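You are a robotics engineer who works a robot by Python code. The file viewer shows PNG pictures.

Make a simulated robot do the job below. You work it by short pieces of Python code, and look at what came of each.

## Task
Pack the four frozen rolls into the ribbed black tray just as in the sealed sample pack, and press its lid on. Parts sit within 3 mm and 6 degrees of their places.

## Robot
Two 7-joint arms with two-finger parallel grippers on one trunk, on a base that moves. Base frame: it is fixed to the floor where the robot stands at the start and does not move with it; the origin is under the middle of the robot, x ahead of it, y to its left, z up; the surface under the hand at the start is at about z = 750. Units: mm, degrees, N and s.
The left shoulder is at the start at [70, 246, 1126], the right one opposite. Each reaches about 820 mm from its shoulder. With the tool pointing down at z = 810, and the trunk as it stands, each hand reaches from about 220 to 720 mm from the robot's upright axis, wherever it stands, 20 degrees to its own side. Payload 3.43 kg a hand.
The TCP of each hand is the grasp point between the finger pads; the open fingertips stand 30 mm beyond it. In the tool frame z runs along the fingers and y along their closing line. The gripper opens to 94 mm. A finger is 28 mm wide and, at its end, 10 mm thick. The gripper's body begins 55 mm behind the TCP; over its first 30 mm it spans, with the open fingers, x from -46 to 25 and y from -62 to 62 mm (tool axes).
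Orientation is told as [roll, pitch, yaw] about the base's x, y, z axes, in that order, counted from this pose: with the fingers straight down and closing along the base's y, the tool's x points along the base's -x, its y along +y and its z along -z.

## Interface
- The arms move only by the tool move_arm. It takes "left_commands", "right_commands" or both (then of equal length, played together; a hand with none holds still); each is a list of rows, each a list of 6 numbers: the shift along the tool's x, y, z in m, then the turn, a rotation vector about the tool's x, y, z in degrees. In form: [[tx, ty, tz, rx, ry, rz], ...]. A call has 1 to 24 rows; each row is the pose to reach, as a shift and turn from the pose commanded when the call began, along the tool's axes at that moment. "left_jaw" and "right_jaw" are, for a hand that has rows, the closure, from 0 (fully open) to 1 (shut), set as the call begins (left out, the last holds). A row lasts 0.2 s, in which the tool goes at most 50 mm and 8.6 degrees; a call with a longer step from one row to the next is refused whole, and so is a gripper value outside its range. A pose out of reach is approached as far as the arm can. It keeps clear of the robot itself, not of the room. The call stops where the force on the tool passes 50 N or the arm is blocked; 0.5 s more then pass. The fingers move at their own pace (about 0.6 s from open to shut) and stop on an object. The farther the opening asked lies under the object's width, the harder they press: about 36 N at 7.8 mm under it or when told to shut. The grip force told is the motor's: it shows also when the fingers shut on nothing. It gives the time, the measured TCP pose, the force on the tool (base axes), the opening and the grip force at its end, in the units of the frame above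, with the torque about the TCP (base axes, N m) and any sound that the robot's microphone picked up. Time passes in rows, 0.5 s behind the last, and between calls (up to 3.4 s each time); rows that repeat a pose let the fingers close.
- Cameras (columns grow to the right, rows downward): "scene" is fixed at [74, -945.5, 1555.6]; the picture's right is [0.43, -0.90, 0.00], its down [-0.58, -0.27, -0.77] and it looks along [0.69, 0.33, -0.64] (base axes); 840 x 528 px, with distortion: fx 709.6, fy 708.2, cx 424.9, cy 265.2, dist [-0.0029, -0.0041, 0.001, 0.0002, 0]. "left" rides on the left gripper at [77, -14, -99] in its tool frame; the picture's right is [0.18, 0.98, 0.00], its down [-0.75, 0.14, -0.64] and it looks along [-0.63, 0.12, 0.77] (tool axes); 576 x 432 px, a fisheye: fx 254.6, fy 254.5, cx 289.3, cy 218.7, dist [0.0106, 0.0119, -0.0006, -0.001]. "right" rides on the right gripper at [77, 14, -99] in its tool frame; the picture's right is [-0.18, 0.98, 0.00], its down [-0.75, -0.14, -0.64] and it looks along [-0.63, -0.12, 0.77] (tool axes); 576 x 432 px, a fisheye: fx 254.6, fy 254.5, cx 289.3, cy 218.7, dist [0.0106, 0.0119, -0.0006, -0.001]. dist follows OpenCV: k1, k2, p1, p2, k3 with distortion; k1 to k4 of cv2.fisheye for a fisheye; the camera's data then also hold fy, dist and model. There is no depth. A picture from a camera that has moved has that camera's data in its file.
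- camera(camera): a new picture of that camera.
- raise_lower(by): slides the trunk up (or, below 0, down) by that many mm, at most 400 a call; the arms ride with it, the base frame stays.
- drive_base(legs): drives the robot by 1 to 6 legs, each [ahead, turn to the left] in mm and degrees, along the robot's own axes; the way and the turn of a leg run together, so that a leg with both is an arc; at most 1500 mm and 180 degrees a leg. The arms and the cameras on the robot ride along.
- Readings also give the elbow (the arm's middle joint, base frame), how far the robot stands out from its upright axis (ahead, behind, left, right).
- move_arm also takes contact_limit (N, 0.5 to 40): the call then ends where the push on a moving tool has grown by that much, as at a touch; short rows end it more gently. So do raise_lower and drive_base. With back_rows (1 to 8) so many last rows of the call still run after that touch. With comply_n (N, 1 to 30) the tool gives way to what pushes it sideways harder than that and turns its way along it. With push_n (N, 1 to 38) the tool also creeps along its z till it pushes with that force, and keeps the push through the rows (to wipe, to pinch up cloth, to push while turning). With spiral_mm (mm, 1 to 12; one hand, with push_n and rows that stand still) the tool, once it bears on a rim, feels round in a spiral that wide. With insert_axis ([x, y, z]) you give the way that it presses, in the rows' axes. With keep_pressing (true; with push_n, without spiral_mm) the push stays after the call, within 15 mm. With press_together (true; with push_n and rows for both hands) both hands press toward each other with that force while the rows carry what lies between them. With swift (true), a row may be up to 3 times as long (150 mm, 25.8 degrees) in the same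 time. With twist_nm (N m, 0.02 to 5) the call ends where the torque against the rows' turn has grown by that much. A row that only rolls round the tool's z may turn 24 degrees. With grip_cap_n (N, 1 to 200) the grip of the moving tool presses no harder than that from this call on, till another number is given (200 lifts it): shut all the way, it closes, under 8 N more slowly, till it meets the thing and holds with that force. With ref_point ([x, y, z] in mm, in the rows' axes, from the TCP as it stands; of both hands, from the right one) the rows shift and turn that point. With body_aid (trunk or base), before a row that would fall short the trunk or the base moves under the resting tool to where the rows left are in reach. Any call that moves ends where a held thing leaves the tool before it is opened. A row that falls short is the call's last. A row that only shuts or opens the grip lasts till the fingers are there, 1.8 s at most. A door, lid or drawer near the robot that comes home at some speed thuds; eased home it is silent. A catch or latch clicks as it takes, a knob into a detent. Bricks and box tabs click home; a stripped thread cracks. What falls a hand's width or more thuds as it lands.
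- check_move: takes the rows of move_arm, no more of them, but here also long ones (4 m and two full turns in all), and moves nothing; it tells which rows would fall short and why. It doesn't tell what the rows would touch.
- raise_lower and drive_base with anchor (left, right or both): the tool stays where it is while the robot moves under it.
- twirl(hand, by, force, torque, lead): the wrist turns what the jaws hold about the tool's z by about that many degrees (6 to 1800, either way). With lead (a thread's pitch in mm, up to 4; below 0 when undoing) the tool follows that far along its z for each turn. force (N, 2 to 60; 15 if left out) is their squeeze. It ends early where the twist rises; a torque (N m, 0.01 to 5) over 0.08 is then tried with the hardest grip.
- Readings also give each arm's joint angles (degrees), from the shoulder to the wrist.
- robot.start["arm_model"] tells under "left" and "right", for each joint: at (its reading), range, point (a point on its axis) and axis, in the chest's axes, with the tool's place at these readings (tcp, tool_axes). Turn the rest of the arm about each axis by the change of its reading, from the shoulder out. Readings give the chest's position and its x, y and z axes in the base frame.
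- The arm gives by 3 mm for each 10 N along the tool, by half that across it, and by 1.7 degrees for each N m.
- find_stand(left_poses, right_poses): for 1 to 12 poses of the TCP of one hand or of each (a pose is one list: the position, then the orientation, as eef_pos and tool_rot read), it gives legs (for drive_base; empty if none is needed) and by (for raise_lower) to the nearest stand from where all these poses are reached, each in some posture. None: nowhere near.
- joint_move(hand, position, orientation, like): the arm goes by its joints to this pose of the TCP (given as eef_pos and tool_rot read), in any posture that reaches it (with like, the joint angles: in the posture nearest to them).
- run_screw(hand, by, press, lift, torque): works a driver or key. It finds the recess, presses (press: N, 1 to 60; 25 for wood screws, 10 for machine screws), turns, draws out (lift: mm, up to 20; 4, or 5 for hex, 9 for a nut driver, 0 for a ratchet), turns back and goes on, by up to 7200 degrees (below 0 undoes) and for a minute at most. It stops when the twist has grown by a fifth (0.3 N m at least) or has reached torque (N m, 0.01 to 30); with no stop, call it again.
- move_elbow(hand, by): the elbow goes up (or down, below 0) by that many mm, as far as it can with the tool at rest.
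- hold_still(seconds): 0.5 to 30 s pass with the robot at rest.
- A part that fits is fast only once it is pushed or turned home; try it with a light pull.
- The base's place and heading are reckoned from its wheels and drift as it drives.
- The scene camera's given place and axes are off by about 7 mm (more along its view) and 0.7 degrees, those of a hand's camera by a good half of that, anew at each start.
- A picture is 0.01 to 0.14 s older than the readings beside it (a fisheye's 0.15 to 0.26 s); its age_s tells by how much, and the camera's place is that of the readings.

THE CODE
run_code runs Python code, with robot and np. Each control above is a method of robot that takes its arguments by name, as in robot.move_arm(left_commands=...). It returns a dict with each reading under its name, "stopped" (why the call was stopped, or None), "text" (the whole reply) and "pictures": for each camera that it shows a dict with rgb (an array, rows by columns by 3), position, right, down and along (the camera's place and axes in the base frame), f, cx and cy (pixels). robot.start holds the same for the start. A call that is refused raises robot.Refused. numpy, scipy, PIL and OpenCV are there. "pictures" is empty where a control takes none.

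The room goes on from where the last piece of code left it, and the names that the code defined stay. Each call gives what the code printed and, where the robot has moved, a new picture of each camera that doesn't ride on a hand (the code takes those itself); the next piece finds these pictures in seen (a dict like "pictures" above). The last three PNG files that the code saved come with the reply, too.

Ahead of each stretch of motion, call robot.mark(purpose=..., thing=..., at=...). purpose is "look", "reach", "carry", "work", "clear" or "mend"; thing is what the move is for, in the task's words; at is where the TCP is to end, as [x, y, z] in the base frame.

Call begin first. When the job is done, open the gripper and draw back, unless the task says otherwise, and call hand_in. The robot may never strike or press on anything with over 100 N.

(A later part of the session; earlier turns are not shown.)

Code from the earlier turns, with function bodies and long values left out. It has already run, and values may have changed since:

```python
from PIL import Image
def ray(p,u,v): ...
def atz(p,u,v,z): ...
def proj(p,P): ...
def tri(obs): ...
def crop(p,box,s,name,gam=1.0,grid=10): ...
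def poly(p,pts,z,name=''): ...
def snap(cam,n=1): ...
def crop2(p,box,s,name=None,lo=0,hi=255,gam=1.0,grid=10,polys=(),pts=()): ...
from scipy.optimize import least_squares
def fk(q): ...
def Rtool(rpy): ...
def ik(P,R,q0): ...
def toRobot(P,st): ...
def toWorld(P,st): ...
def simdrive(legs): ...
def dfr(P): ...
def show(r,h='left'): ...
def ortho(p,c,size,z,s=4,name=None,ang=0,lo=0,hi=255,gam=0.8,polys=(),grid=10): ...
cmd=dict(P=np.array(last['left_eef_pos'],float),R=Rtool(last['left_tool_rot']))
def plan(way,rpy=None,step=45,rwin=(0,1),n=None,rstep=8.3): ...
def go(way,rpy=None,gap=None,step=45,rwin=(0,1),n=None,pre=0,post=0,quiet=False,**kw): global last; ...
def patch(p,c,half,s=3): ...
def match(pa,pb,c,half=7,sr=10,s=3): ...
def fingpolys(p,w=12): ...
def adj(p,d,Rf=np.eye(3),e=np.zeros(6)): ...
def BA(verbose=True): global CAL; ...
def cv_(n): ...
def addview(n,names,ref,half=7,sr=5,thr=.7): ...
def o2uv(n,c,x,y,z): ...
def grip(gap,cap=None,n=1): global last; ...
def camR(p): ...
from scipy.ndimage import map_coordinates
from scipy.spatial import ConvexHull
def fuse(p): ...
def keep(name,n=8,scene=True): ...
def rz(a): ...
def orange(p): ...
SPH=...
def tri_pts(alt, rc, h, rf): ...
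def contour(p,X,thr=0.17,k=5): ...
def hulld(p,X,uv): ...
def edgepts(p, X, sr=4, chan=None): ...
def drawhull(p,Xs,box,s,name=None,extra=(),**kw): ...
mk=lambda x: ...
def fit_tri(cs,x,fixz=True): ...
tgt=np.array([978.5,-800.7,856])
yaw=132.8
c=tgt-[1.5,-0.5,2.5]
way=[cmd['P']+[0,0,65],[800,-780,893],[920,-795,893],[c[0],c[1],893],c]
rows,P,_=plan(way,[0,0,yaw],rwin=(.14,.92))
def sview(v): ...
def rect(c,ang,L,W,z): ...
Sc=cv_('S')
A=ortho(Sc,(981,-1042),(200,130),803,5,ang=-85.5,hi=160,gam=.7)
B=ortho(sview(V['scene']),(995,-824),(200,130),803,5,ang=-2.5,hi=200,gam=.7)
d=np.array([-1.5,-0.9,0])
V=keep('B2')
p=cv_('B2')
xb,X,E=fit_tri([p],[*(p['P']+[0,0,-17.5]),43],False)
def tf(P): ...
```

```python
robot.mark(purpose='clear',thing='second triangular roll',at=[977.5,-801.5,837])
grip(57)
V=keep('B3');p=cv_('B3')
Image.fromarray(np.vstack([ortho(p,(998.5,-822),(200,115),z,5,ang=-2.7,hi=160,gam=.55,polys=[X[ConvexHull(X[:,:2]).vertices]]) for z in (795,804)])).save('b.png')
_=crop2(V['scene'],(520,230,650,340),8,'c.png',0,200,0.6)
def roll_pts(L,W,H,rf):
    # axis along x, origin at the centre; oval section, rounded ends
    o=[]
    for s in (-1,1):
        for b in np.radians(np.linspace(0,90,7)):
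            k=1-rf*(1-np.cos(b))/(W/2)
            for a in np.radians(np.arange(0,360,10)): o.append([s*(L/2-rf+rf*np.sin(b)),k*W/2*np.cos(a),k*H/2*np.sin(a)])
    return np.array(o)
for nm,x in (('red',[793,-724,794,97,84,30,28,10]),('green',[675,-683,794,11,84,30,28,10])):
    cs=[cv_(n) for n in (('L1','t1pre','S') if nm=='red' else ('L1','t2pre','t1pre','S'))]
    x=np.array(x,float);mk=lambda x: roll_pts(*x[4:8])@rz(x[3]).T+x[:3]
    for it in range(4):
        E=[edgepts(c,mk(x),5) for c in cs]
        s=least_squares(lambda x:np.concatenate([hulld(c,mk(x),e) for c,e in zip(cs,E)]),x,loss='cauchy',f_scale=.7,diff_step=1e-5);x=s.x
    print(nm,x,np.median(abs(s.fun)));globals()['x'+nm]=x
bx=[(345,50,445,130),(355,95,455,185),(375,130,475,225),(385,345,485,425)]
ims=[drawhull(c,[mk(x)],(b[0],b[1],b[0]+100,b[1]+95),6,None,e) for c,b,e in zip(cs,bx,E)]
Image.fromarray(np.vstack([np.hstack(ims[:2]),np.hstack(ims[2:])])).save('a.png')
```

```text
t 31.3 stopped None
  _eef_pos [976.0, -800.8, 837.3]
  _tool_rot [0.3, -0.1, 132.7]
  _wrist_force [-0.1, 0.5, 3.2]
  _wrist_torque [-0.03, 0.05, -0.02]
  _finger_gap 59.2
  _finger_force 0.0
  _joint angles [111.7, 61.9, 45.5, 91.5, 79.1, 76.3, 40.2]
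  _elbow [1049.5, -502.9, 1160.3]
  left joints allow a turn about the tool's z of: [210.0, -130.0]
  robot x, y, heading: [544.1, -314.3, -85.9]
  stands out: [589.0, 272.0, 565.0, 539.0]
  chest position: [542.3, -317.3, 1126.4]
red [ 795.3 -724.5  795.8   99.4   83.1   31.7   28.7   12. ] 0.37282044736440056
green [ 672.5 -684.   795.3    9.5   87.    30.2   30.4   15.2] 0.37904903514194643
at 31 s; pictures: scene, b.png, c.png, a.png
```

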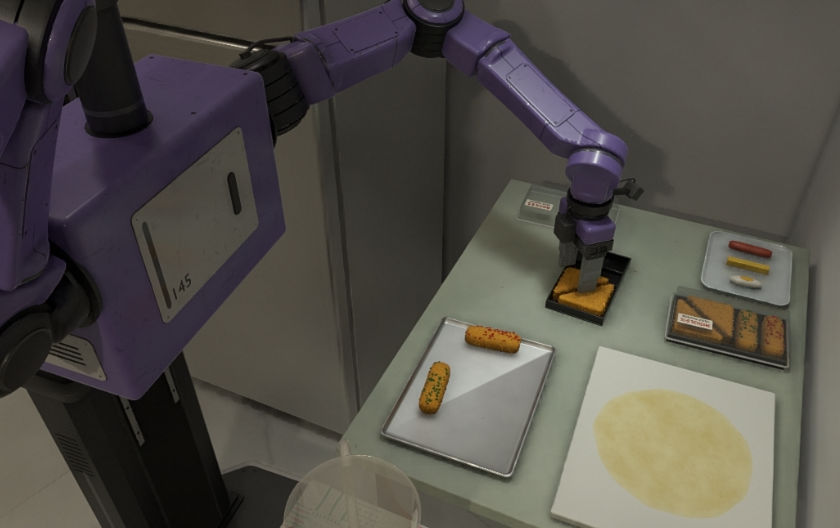

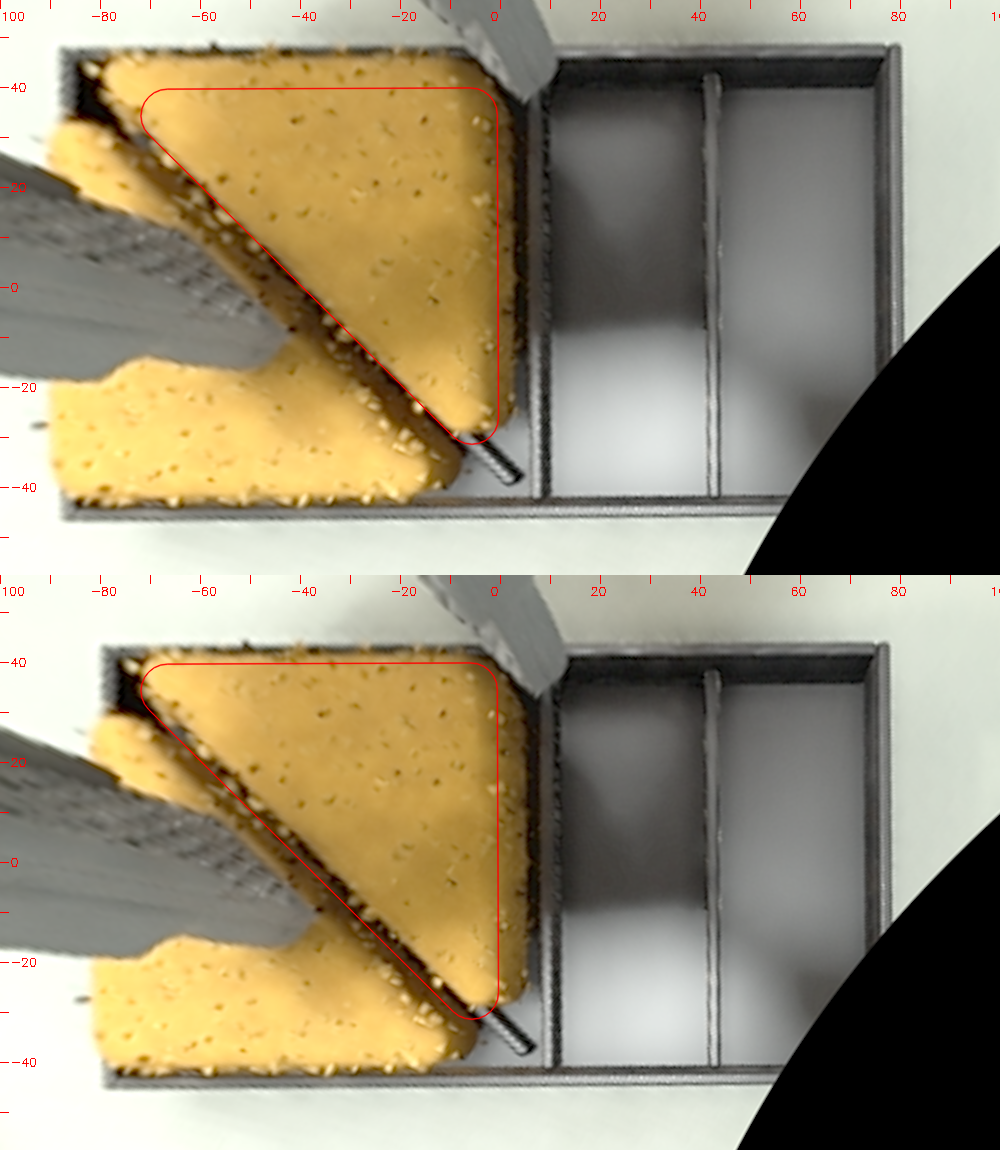

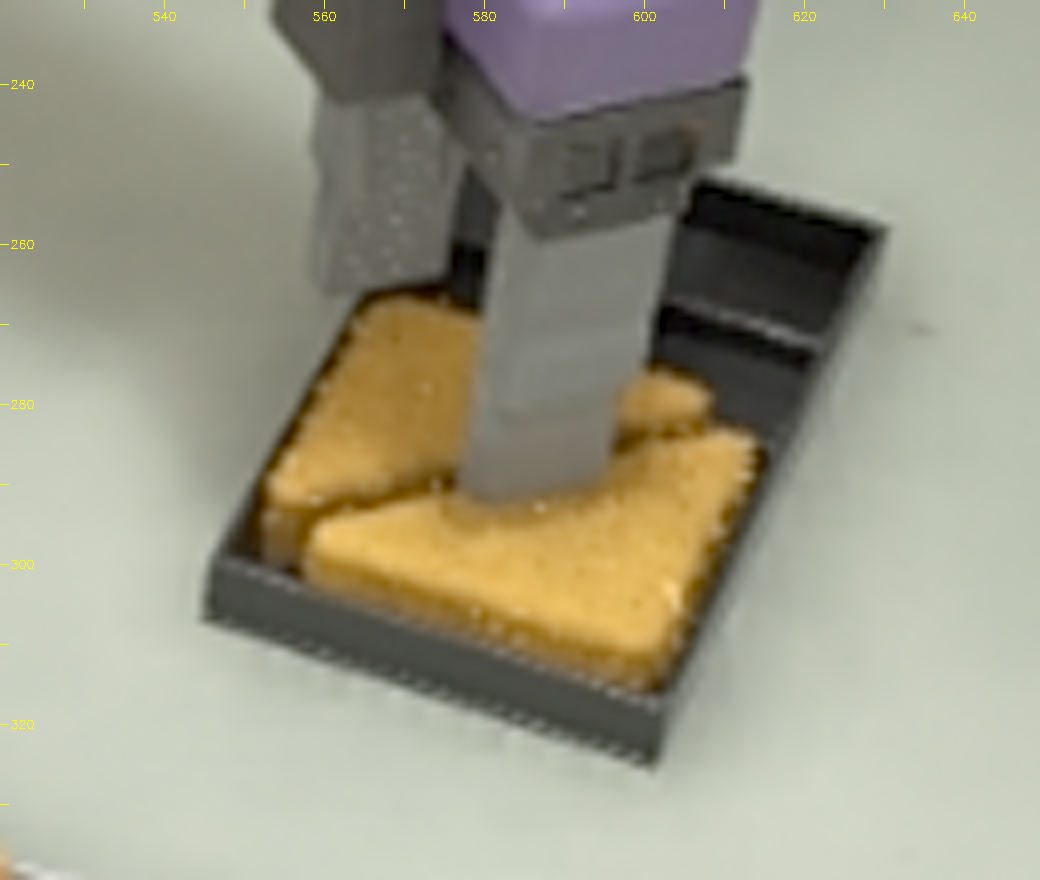

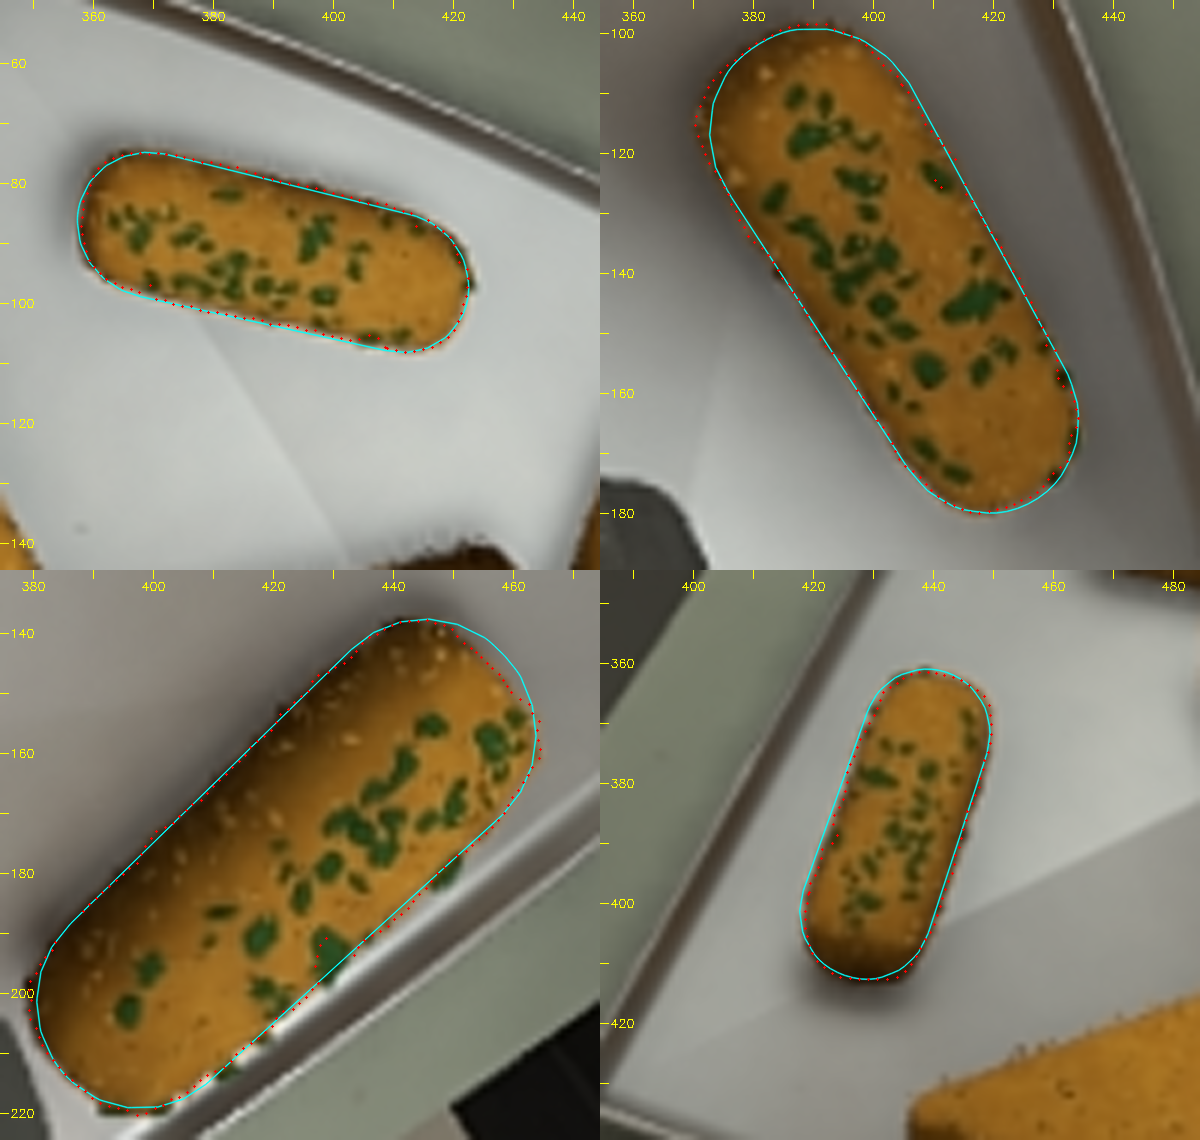

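```python
RS=np.array([84,30.6,29.3,12.])
def fit_roll(cs,x,fixz=False,shape=False,sr=5):
    x=np.r_[x[:4],RS].astype(float);z0=x[2];mk=lambda x: roll_pts(*x[4:8])@rz(x[3]).T+x[:3]
    for it in range(4):
        E=[edgepts(c,mk(x),sr) for c in cs]
        s=least_squares(lambda x:np.r_[np.concatenate([hulld(c,mk(x),e) for c,e in zip(cs,E)]),np.ones(200)*(x[2]-z0)*(3 if fixz else 0),np.tile((x[4:]-RS)*(np.array([0,0,3,0]) if shape else 3),50)],x,loss='cauchy',f_scale=.6,diff_step=1e-5);x=s.x
    print('roll',x,np.median(abs(s.fun[:-400])),[len(e) for e in E]);return x,mk(x),E
tgt=np.array([672,-684,850]);yaw=99.5
c=tgt-[1.8,-0.5,2.5]
way=[cmd['P']+[0,0,60],[900,-772,895],[740,-708,895],[c[0],c[1],895],c]
rows,P,_=plan(way,[0,0,yaw],rwin=(.2,.85));print(robot.check_move(left_commands=rows)['text']);print(P[:5])
robot.mark(purpose='clear',thing='second triangular roll',at=[976,-801,855])
go([cmd['P']+[0,0,18]],step=18)
V=keep('B4');p=cv_('B4')
Image.fromarray(np.vstack([ortho(p,(998.5,-822),(200,115),z,5,ang=-2.7,hi=160,gam=.55) for z in (795,804)])).save('b.png')
robot.mark(purpose='reach',thing='green roll',at=tgt.tolist())
go(way,[0,0,yaw],rwin=(.1,.85),gap=94)
V=keep('gpre');p=cv_('gpre')
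xg,X,E=fit_roll([p],xgreen,True,True)
drawhull(p,[X],(150,60,450,290),4,'a.png',E[0],hi=220,gam=.7)
xg2,X,E=fit_roll([p],xgreen)
_=crop2(V['scene'],(520,230,650,340),8,'c.png',0,200,0.6)
```

```text
every row is in reach
[[ 975.5 -801.1  852.4]
 [ 968.1 -798.3  885.6]
 [ 929.5 -783.3  895. ]
 [ 888.9 -767.4  895. ]
 [ 848.3 -751.3  895. ]]
rows 1 cmd [ 975.5 -801.1  853. ]
t 32.2 stopped None
  _eef_pos [977.7, -802.2, 854.5]
  _tool_rot [-0.1, 0.2, 132.6]
  _wrist_force [-0.6, 0.4, 0.7]
  _wrist_torque [-0.02, 0.01, 0.01]
  _finger_gap 56.2
  _finger_force 0.1
  _joint angles [114.3, 62.1, 45.2, 92.2, 78.4, 79.2, 39.3]
  _elbow [1051.1, -498.6, 1168.7]
  left joints allow a turn about the tool's z of: [210.0, -130.0]
  robot x, y, heading: [544.1, -314.2, -85.9]
  stands out: [591.0, 272.0, 566.0, 539.0]
  chest position: [542.6, -317.9, 1126.4]
rows 11 cmd [ 670.2 -683.5  847.5]
t 35.0 stopped None
  _eef_pos [671.5, -680.5, 850.3]
  _tool_rot [0.0, 0.1, 99.6]
  _wrist_force [0.8, -0.1, -0.2]
  _wrist_torque [0.01, -0.01, 0.01]
  _finger_gap 94.2
  _finger_force 0.1
  _joint angles [108.5, 35.7, 56.4, 124.6, 69.3, 74.5, 68.9]
  _elbow [961.0, -597.2, 1191.9]
  left joints allow a turn about the tool's z of: [240.0, -170.0]
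  robot x, y, heading: [544.1, -314.2, -85.9]
  stands out: [474.0, 272.0, 470.0, 539.0]
  chest position: [542.2, -317.5, 1126.1]
roll [ 672.6 -683.6  795.3    9.2   84.7   31.1   29.3   12.8] 0.3842383955869195 [201]
roll [ 672.7 -684.   796.1    9.1   84.    30.6   29.3   12. ] 0.388590331434159 [199]
at 35 s; pictures: scene, b.png, a.png, c.png
```

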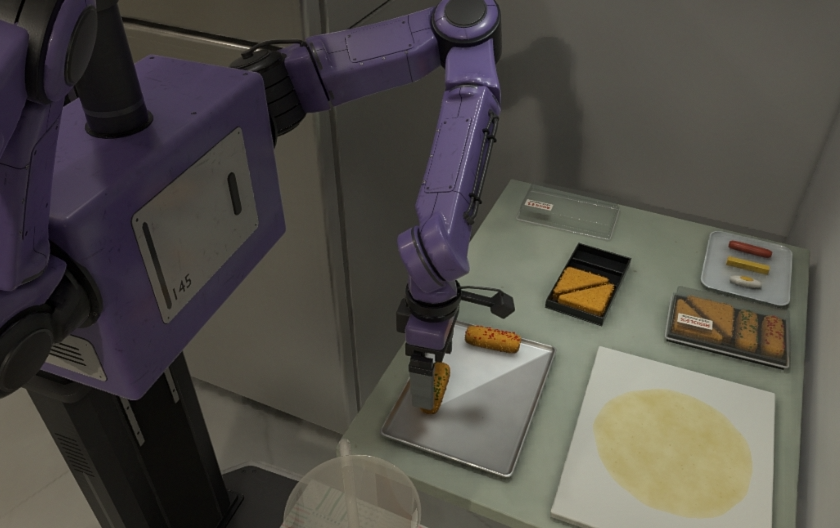

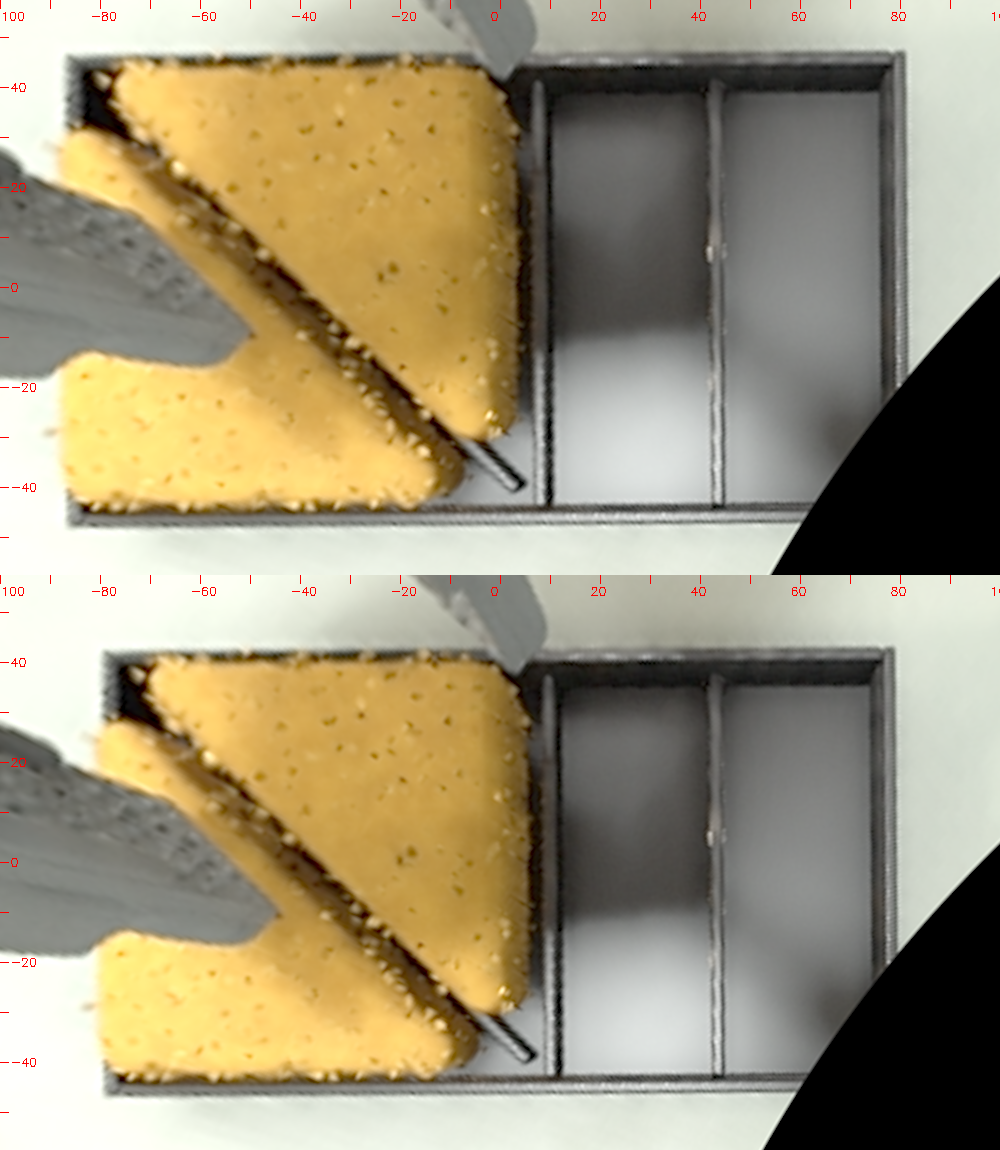

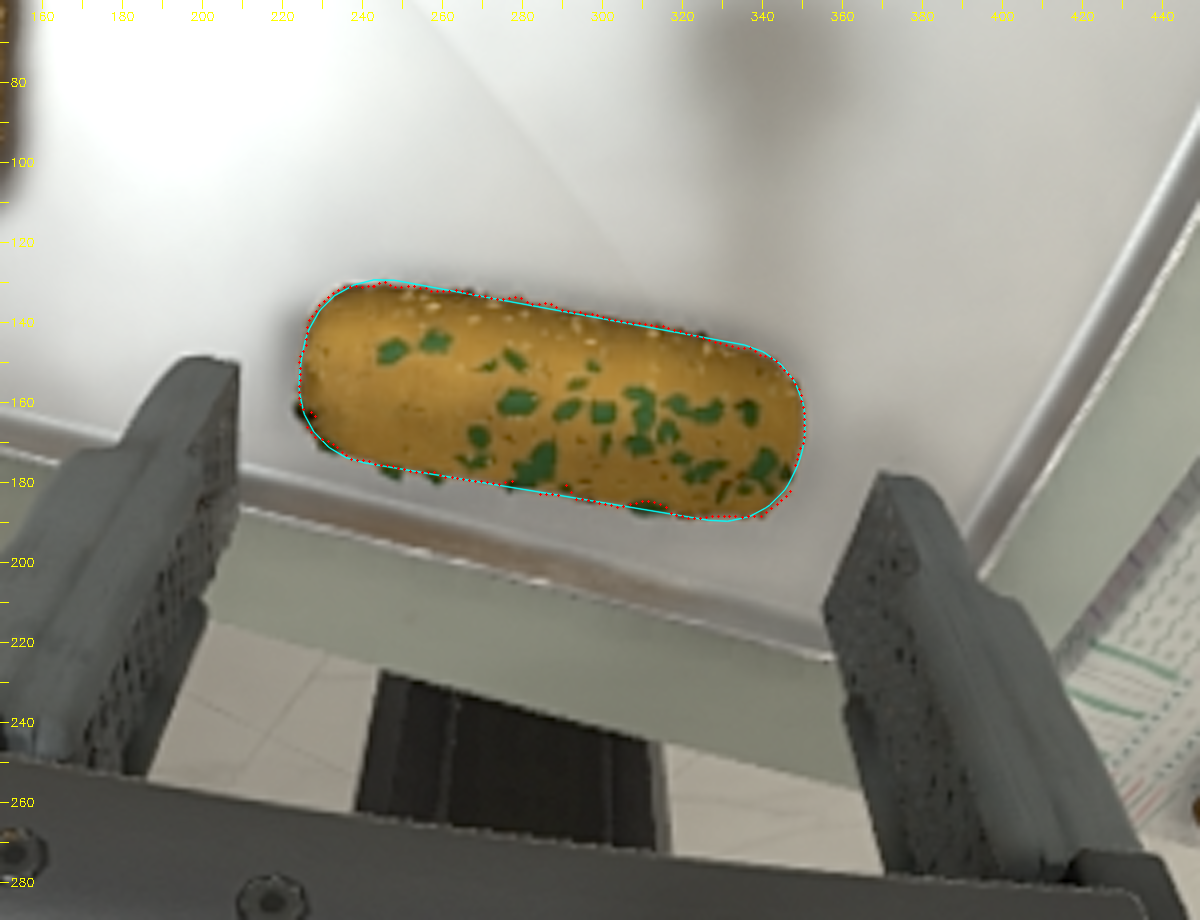

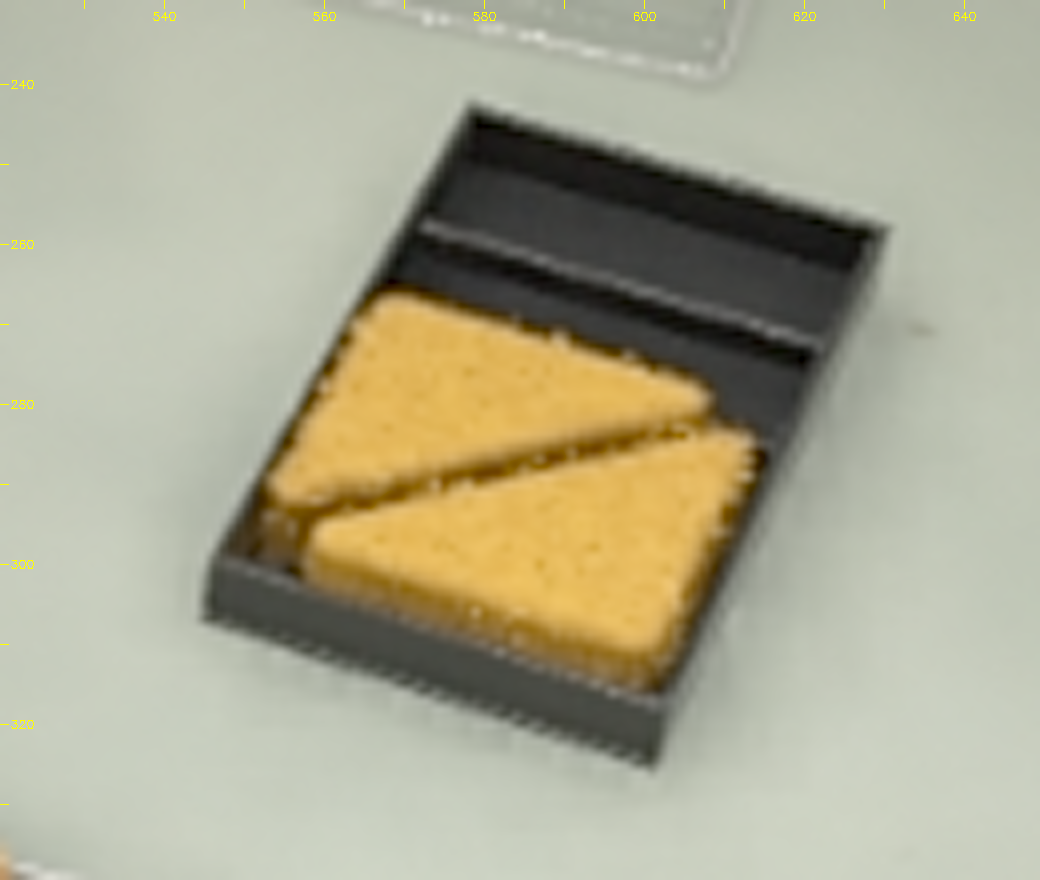

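```python
off=p['P']-cmd['P'];print(off)
tgt=np.array([672.6,-683.8,821.5])
robot.mark(purpose='reach',thing='green roll',at=tgt.tolist())
go([tgt-off+[0,0,16],tgt-off],[0,0,99.1],step=14)
V=keep('gopen');p=cv_('gopen')
xg,X,E=fit_roll([p],xg);print(xg[:3]-p['P'])
grip(0,15)
V=keep('gshut');p=cv_('gshut')
xg,X,E=fit_roll([p],xg);print(xg[:3]-p['P'])
drawhull(p,[X],(150,60,450,290),4,'a.png',E[0],hi=220,gam=.7)
```

```text
[1.7 2.7 2.3]
rows 4 cmd [ 670.9 -686.5  819.2]
t 36.3 stopped None
  _eef_pos [672.4, -686.6, 820.0]
  _tool_rot [0.0, 0.2, 98.9]
  _wrist_force [0.0, 0.1, -0.1]
  _wrist_torque [0.01, 0.03, 0.01]
  _finger_gap 94.2
  _finger_force 0.0
  _joint angles [105.1, 34.2, 54.7, 121.7, 67.0, 71.6, 69.3]
  _elbow [953.9, -609.4, 1176.1]
  left joints allow a turn about the tool's z of: [240.0, -180.0]
  robot x, y, heading: [544.1, -314.3, -85.9]
  stands out: [480.0, 272.0, 464.0, 539.0]
  chest position: [542.4, -317.7, 1126.1]
roll [ 674.4 -685.3  794.2    9.6   84.    30.6   29.3   12. ] 0.6075096010070524 [210]
[  1.2   2.  -26.2]
t 37.3 stopped None
  _eef_pos [672.3, -686.2, 819.7]
  _tool_rot [0.0, 0.2, 98.9]
  _wrist_force [-0.4, 0.9, -0.1]
  _wrist_torque [0.01, 0.03, 0.01]
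  _finger_gap 82.1
  _finger_force 12.2
  _joint angles [105.0, 34.2, 54.7, 121.7, 66.9, 71.7, 69.4]
  _elbow [953.8, -606.4, 1175.5]
  left joints allow a turn about the tool's z of: [240.0, -180.0]
  robot x, y, heading: [544.1, -314.3, -85.9]
  stands out: [480.0, 272.0, 464.0, 539.0]
  chest position: [542.4, -317.7, 1126.1]
roll [ 673.  -685.2  796.2    9.3   84.    30.6   29.3   12. ] 0.5768482982069827 [187]
[  0.    1.7 -24. ]
at 37 s; pictures: scene, a.png
```

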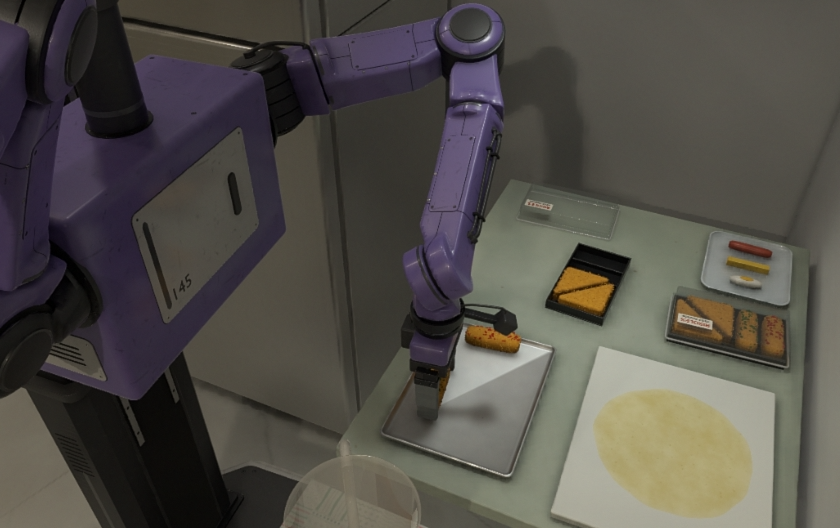

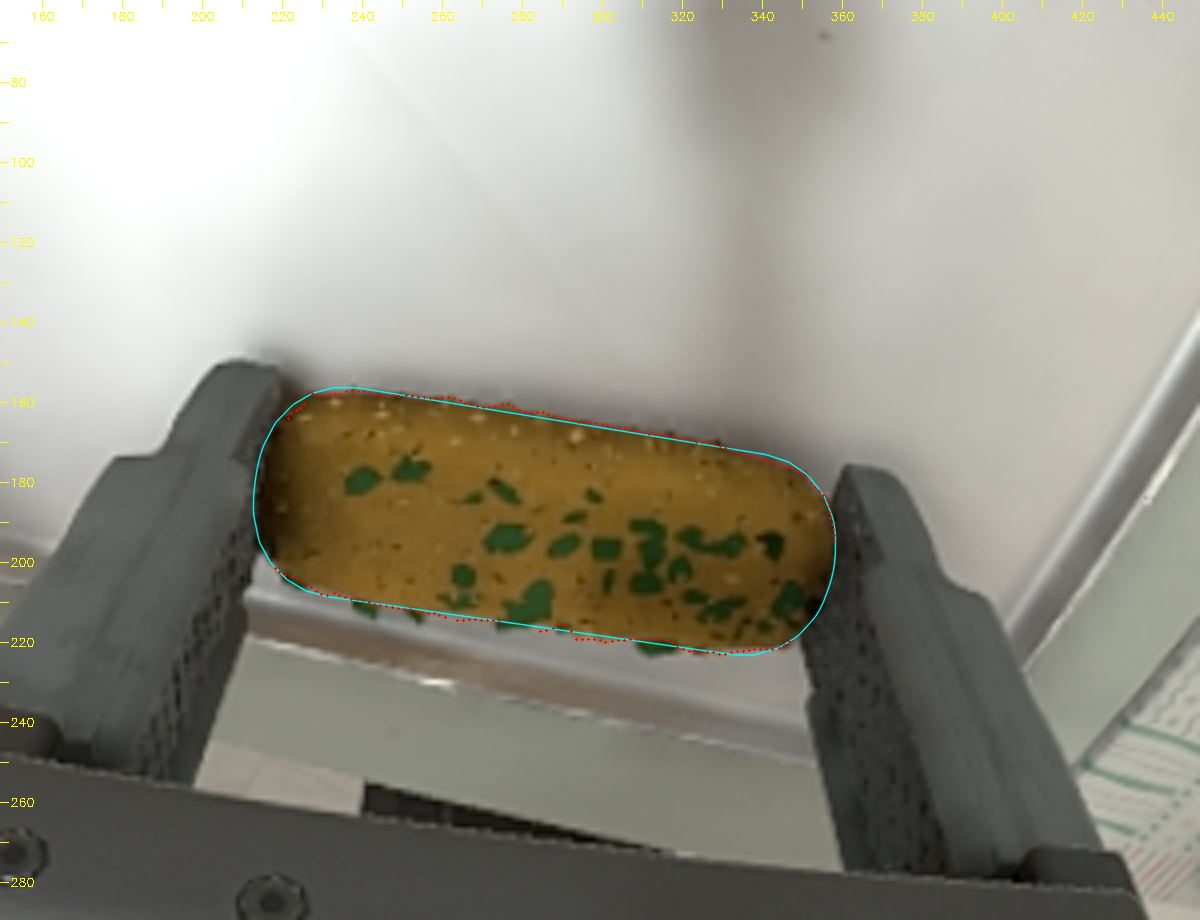

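```python
tgt=np.array([1022.3,-823.4,852]);yaw=-2.6
c=tgt-[2,-0.5,2]
way=[cmd['P']+[0,0,70],[740,-712,892],[960,-800,892],[c[0],c[1],892],c]
rows,P,_=plan(way,[0,0,yaw],rwin=(.14,.92));print(robot.check_move(left_commands=rows)['text']);print(P[:5])
robot.mark(purpose='carry',thing='green roll',at=[1022.3,-823.4,829])
go(way,[0,0,yaw],rwin=(.14,.92))
V=keep('G1');p=cv_('G1')
xg,X,E=fit_roll([p],[*(p['P']+[0,0,-24]),87.5]);print(xg[:3]-p['P'],tf(xg[:3]),tf(p['P']))
drawhull(p,[X],(0,0,576,432),2,'a.png',E[0],hi=220,gam=.6,grid=20)
Image.fromarray(np.vstack([ortho(p,(998.5,-822),(200,115),z,5,ang=-2.7,hi=160,gam=.55) for z in (797,806)])).save('b.png')
_=crop2(V['scene'],(520,220,650,340),8,'c.png',0,200,0.6)
```

```text
every row is in reach
[[ 670.9 -686.5  832.1]
 [ 671.6 -686.7  857.9]
 [ 684.9 -691.6  885.2]
 [ 714.3 -702.5  890.9]
 [ 744.4 -714.1  891.5]]
rows 16 cmd [1020.3 -822.9  850. ]
t 41.1 stopped None
  _eef_pos [1021.5, -822.0, 850.8]
  _tool_rot [0.1, 0.0, -2.3]
  _wrist_force [0.1, 0.2, -0.8]
  _wrist_torque [0.01, -0.02, -0.02]
  _finger_gap 82.0
  _finger_force 13.8
  _joint angles [115.0, 57.6, 39.2, 80.9, 88.2, 75.8, -105.1]
  _elbow [1039.4, -516.6, 1175.6]
  left joints allow a turn about the tool's z of: [60.0, -270.0]
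  robot x, y, heading: [544.1, -314.3, -85.9]
  stands out: [596.0, 272.0, 555.0, 539.0]
  chest position: [542.5, -317.6, 1126.1]
roll [1023.3 -821.7  825.8   87.9   84.    30.6   29.3   12. ] 0.7786406870780809 [216]
[  1.7  -0.  -24.4] [ 24.8   1.4 825.8] [ 23.    1.4 850.3]
at 41 s; pictures: scene, a.png, b.png, c.png
```

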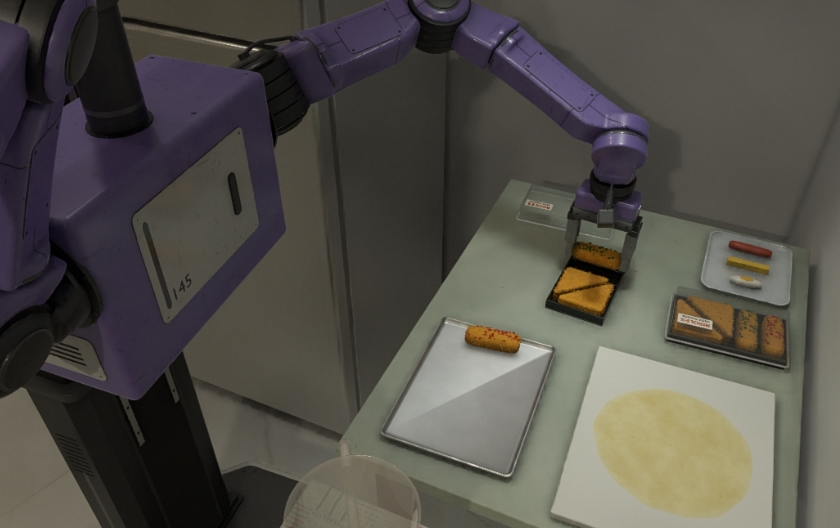

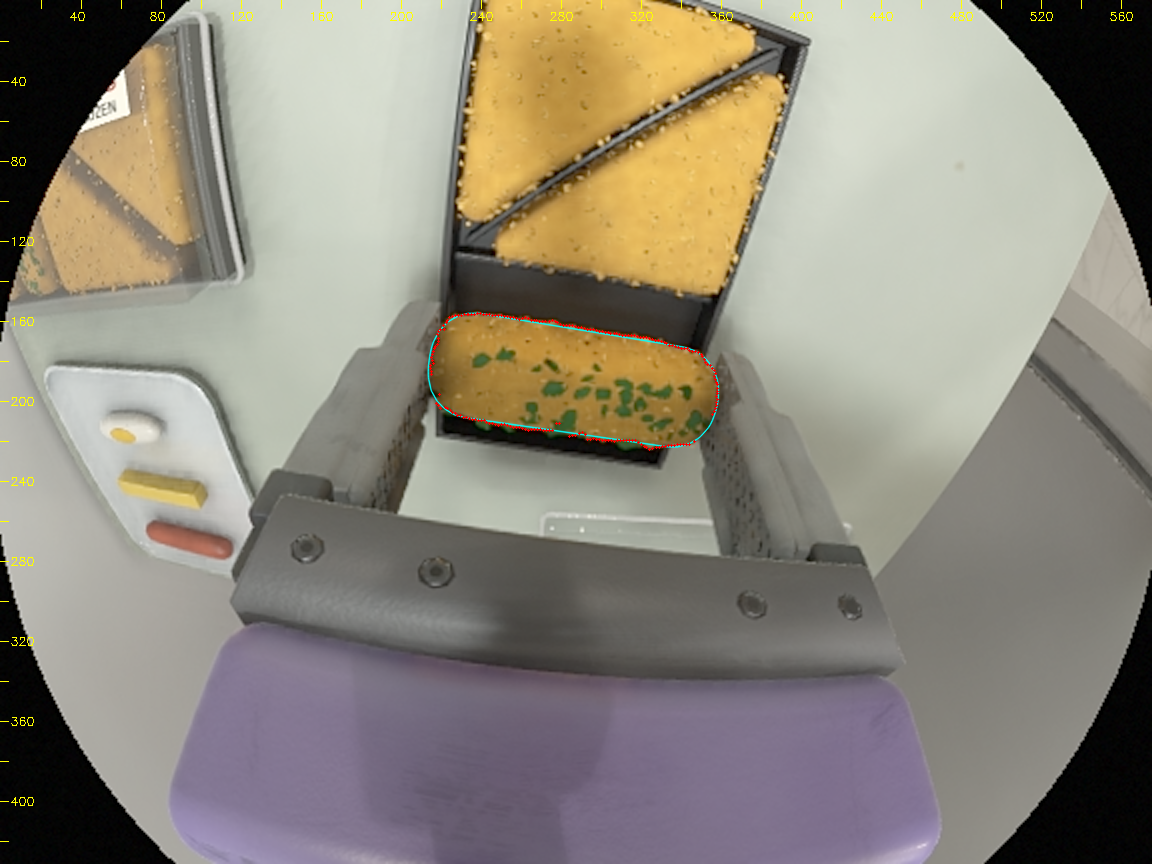

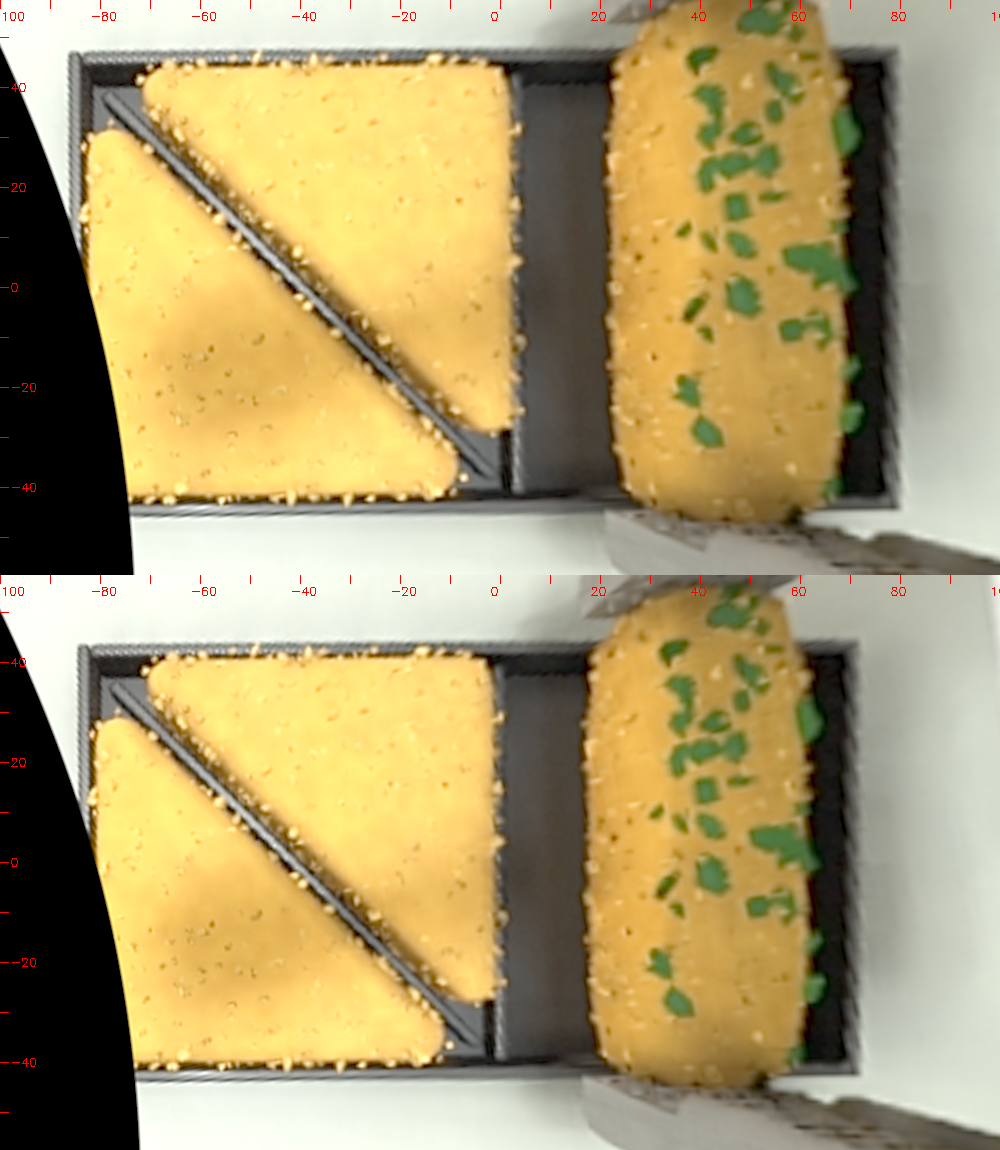

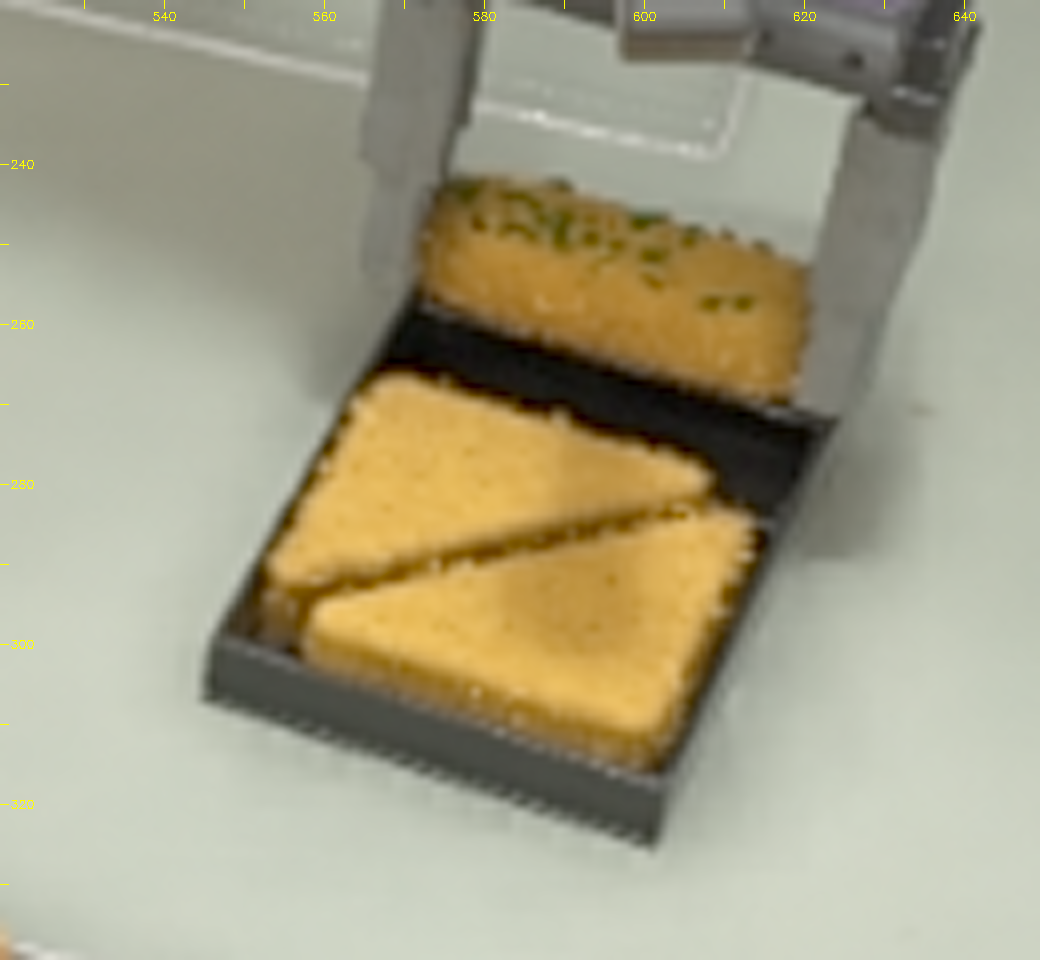

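```python
def gray(p): return p['f32'].mean(-1)
def seg_obs(p,A,B,nrm,pol,sr=3,img=None,minG=6,n=None,skip=True):
    # edge points along the 3D segment A-B; pol=+1: brighter toward nrm
    img=gray(p) if img is None else img
    A,B=np.array(A,float),np.array(B,float);n=n or int(np.linalg.norm(B-A)/2);t=(np.arange(n)+.5)/n
    Q=A+t[:,None]*(B-A);c=proj(p,Q);d=proj(p,Q+(B-A)*1e-3)-c;N=np.c_[d[:,1],-d[:,0]];N/=np.linalg.norm(N,axis=1)[:,None]
    N*=np.sign(((proj(p,Q+nrm)-c)*N).sum(1))[:,None]
    o=np.arange(-sr-.5,sr+.51,.125);G=c[:,None]+N[:,None]*o[None,:,None]
    I=map_coordinates(img,[G[...,1],G[...,0]],order=3,cval=0);O=map_coordinates(p['f32'][...,0]-p['f32'][...,2],[G[...,1],G[...,0]],order=1)
    D=(I[:,8:]-I[:,:-8])*pol;j=D.argmax(1);ok=(D.max(1)>minG)&(j>0)&(j<D.shape[1]-1)
    if p['model']=='fisheye': ok&=(np.hypot(c[:,0]-289,c[:,1]-218)<280)&(c[:,1]>5)
    if skip: ok&=O.max(1)<20
    return t[ok],(c+N*o[j+4][:,None])[ok],N[ok]
def tray_edges(x):
    L,W=x[4],x[5];R=rz(x[3]);c=np.array(x[:3]);C=[c+R@[sx*L/2,sy*W/2,0] for sx,sy in [(1,1),(-1,1),(-1,-1),(1,-1)]]
    return [(C[i],C[(i+1)%4],R@np.array(n,float)) for i,n in enumerate([(0,1,0),(-1,0,0),(0,-1,0),(1,0,0)])]
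TD=np.array([164.5,93,18.])
def fit_tray(p,x,free=(0,1,2,3),srs=(6,3,2)):
    x=np.r_[x[:4],TD].astype(float);free=list(free)
    def sil(x):
        out=[]
        for A,B,n in tray_edges(x):
            dz=np.array([0,0,-x[6]]) if (p['position']-A)@n>0 else 0
            out.append((A+dz,B+dz,n))
        return out
    for sr in srs:
        ob=[seg_obs(p,A,B,n,1,sr,minG=25) for A,B,n in sil(x)]
        def f(y):
            z=x.copy();z[free]=y
            return np.concatenate([((proj(p,A+t[:,None]*(B-A))-uv)*N).sum(1) for (A,B,n),(t,uv,N) in zip(sil(z),ob) if len(t)])
        s=least_squares(f,x[free],loss='cauchy',f_scale=.4,diff_step=1e-6);x[free]=s.x
    with np.printoptions(precision=2): print('tray',x,round(np.median(abs(s.fun)),2),[len(o[0]) for o in ob])
    return x
for n,x in (('A2',[996,-822.5,796,-2.3]),('B1',[993,-824,796,-2.5]),('B4',[996,-822,796,-2.4]),('G1',[995.5,-821,797,-2.4])):
    xt=fit_tray(cv_(n),x,(0,1,2,3,4))
def tri_pts2(alt,ra,rc,h,rf):
    # apex radius ra, acute radius rc; origin midway between apex and long side
    apex=alt/2+ra*(2**.5-1);cx=-alt/2+rc;cy=apex-cx-rc*2**.5
    u=SPH[:,:2]/np.linalg.norm(SPH[:,:2],axis=1)[:,None]
    return np.concatenate([np.c_[u*(r-rf)+SPH[:,:2]*rf,SPH[:,2]*rf+np.where(SPH[:,2]>0,-rf,-h+rf)]+[c[0],c[1],0] for c,r in (((alt/2-ra,0),ra),((cx,cy),rc),((cx,-cy),rc))])
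cs=[cv_(n) for n in ('A1','B1','t1pre','t1open','t2open')]
x=np.r_[7,5,24,4.5,cs[0]['P']+[-2,1.5,-12],222.5,cs[1]['P']+[.7,.2,-18],42.6,734.8,-774.8,808,-55.5,735.3,-775.9,808,-55.6,610.5,-771,808,228.7]
mk=lambda x,i: tri_pts2(52.5,*x[:4])@rz(x[7+4*i]).T+x[4+4*i:7+4*i]
for it in range(3):
    E=[edgepts(c,mk(x,i),5) for i,c in enumerate(cs)]
    s=least_squares(lambda x:np.concatenate([hulld(c,mk(x,i),E[i]) for i,c in enumerate(cs)]),x,loss='cauchy',f_scale=.5,diff_step=1e-5,max_nfev=25);x=s.x
print(x[:4],x[4:].reshape(-1,4),np.median(abs(s.fun)));TS2=np.r_[52.5,x[:4]]
```

```text
tray [ 994.14 -822.    796.63   -2.28  166.02   93.     18.  ] 0.12 [58, 31, 15, 19]
tray [ 992.98 -824.52  796.15   -2.2   166.31   93.     18.  ] 0.01 [17, 3, 71, 30]
tray [ 996.67 -822.72  797.52   -2.35  165.59   93.     18.  ] 0.02 [26, 8, 70, 29]
tray [ 995.28 -820.67  797.33   -2.29  165.46   93.     18.  ] 0.14 [39, 12, 52, 29]
[ 8.2  5.6 28.5  7.9] [[ 937.2 -843.   861.5  222.3]
 [ 979.1 -800.7  839.4   42.5]
 [ 734.5 -774.4  809.9  -55.4]
 [ 734.9 -775.5  809.5  -55.7]
 [ 612.9 -771.2  807.4  228.2]] 0.3241598252393061
at 41 s; pictures: none, as the robot has not moved
```

```python
TD=np.array([165.7,93,18.])
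def edgepts2(p,X,sr=3):
    q=proj(p,X);H=q[ConvexHull(q).vertices];H=np.r_[H,H[:1]]
    s=np.r_[0,np.cumsum(np.linalg.norm(np.diff(H,axis=0),axis=1))];t=np.arange(0,s[-1],1.5)
    c=np.stack([np.interp(t,s,H[:,k]) for k in (0,1)],1);d=np.roll(c,-1,0)-np.roll(c,1,0);n=np.c_[d[:,1],-d[:,0]];n/=np.linalg.norm(n,axis=1)[:,None]
    f=p['f32'][...,0]-p['f32'][...,2];o=np.arange(-sr-.5,sr+.51,.25)
    G=c[:,None]+n[:,None]*o[None,:,None];I=map_coordinates(f,[G[...,1],G[...,0]],order=3)
    D=I[:,:-4]-I[:,4:];j=D.argmax(1);ok=(D.max(1)>25)&(j>0)&(j<D.shape[1]-1)&(c[:,1]>5)
    return (c+n*o[j+2][:,None])[ok]
def fit_tri2(p,x,free=(0,1,3)):
    x=np.array(x,float);free=list(free);mk=lambda x: tri_pts2(*TS2)@rz(x[3]).T+x[:3]
    for it in range(3):
        E=edgepts2(p,mk(x),4)
        def f(y):
            z=x.copy();z[free]=y;return hulld(p,mk(z),E)
        s=least_squares(f,x[free],loss='cauchy',f_scale=.6,diff_step=1e-5);x[free]=s.x
    return x,mk(x),E
def intray(xt,x): return np.r_[rz(xt[3]).T@(x[:3]-xt[:3]),x[3]-xt[3]]
def fromtray(xt,x): return np.r_[rz(xt[3])@np.array(x[:3],float)+xt[:3],x[3]+xt[3]]
for n in ('B4','G1'):
    p=cv_(n);xt=fit_tray(p,[996,-821.5,797,-2.3]);Xs=[];Es=[]
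    for g in ([-57.5,-21,13,225],[-15.5,21,13,45]):
        x,X,E=fit_tri2(p,fromtray(xt,g),(0,1,2,3) if n=='G1' else (0,1,3));print(n,intray(xt,x),len(E));Xs.append(X);Es.append(E)
        Y=(X-xt[:3])@rz(xt[3]);print('   extents',Y.min(0),Y.max(0))
drawhull(p,Xs,(200,0,430,180),5,'a.png',np.concatenate(Es),hi=220,gam=.7)
print(intray(xt,xg),intray(xt,np.r_[p['P'],0]))
_=ortho(p,(978,-1010),(130,130),806,6,'b.png',ang=-85.5,hi=200,gam=.7)
```

```text
tray [ 996.63 -822.72  797.49   -2.34  165.7    93.     18.  ] 0.02 [27, 8, 70, 29]
B4 [-56.6 -20.8  13.  225.2] 80
   extents [-77.7 -41.7 -15.5] [-6.4 29.3 12.9]
B4 [-17.1  20.3  13.   45.4] 79
   extents [-67.3 -29.7 -15.5] [ 4.1 41.3 12.9]
tray [ 995.34 -820.67  797.23   -2.31  165.7    93.     18.  ] 0.16 [37, 12, 52, 30]
G1 [-57.8 -21.2  12.2 225.2] 190
   extents [-78.8 -42.2 -16.2] [-7.6 28.9 12.2]
G1 [-17.4  21.   10.8  44.8] 149
   extents [-67.5 -29.2 -17.7] [ 3.5 42.  10.7]
[28.   0.1 28.6 90.2] [26.3 -0.  53.1  2.3]
at 41 s; pictures: a.png, b.png
```

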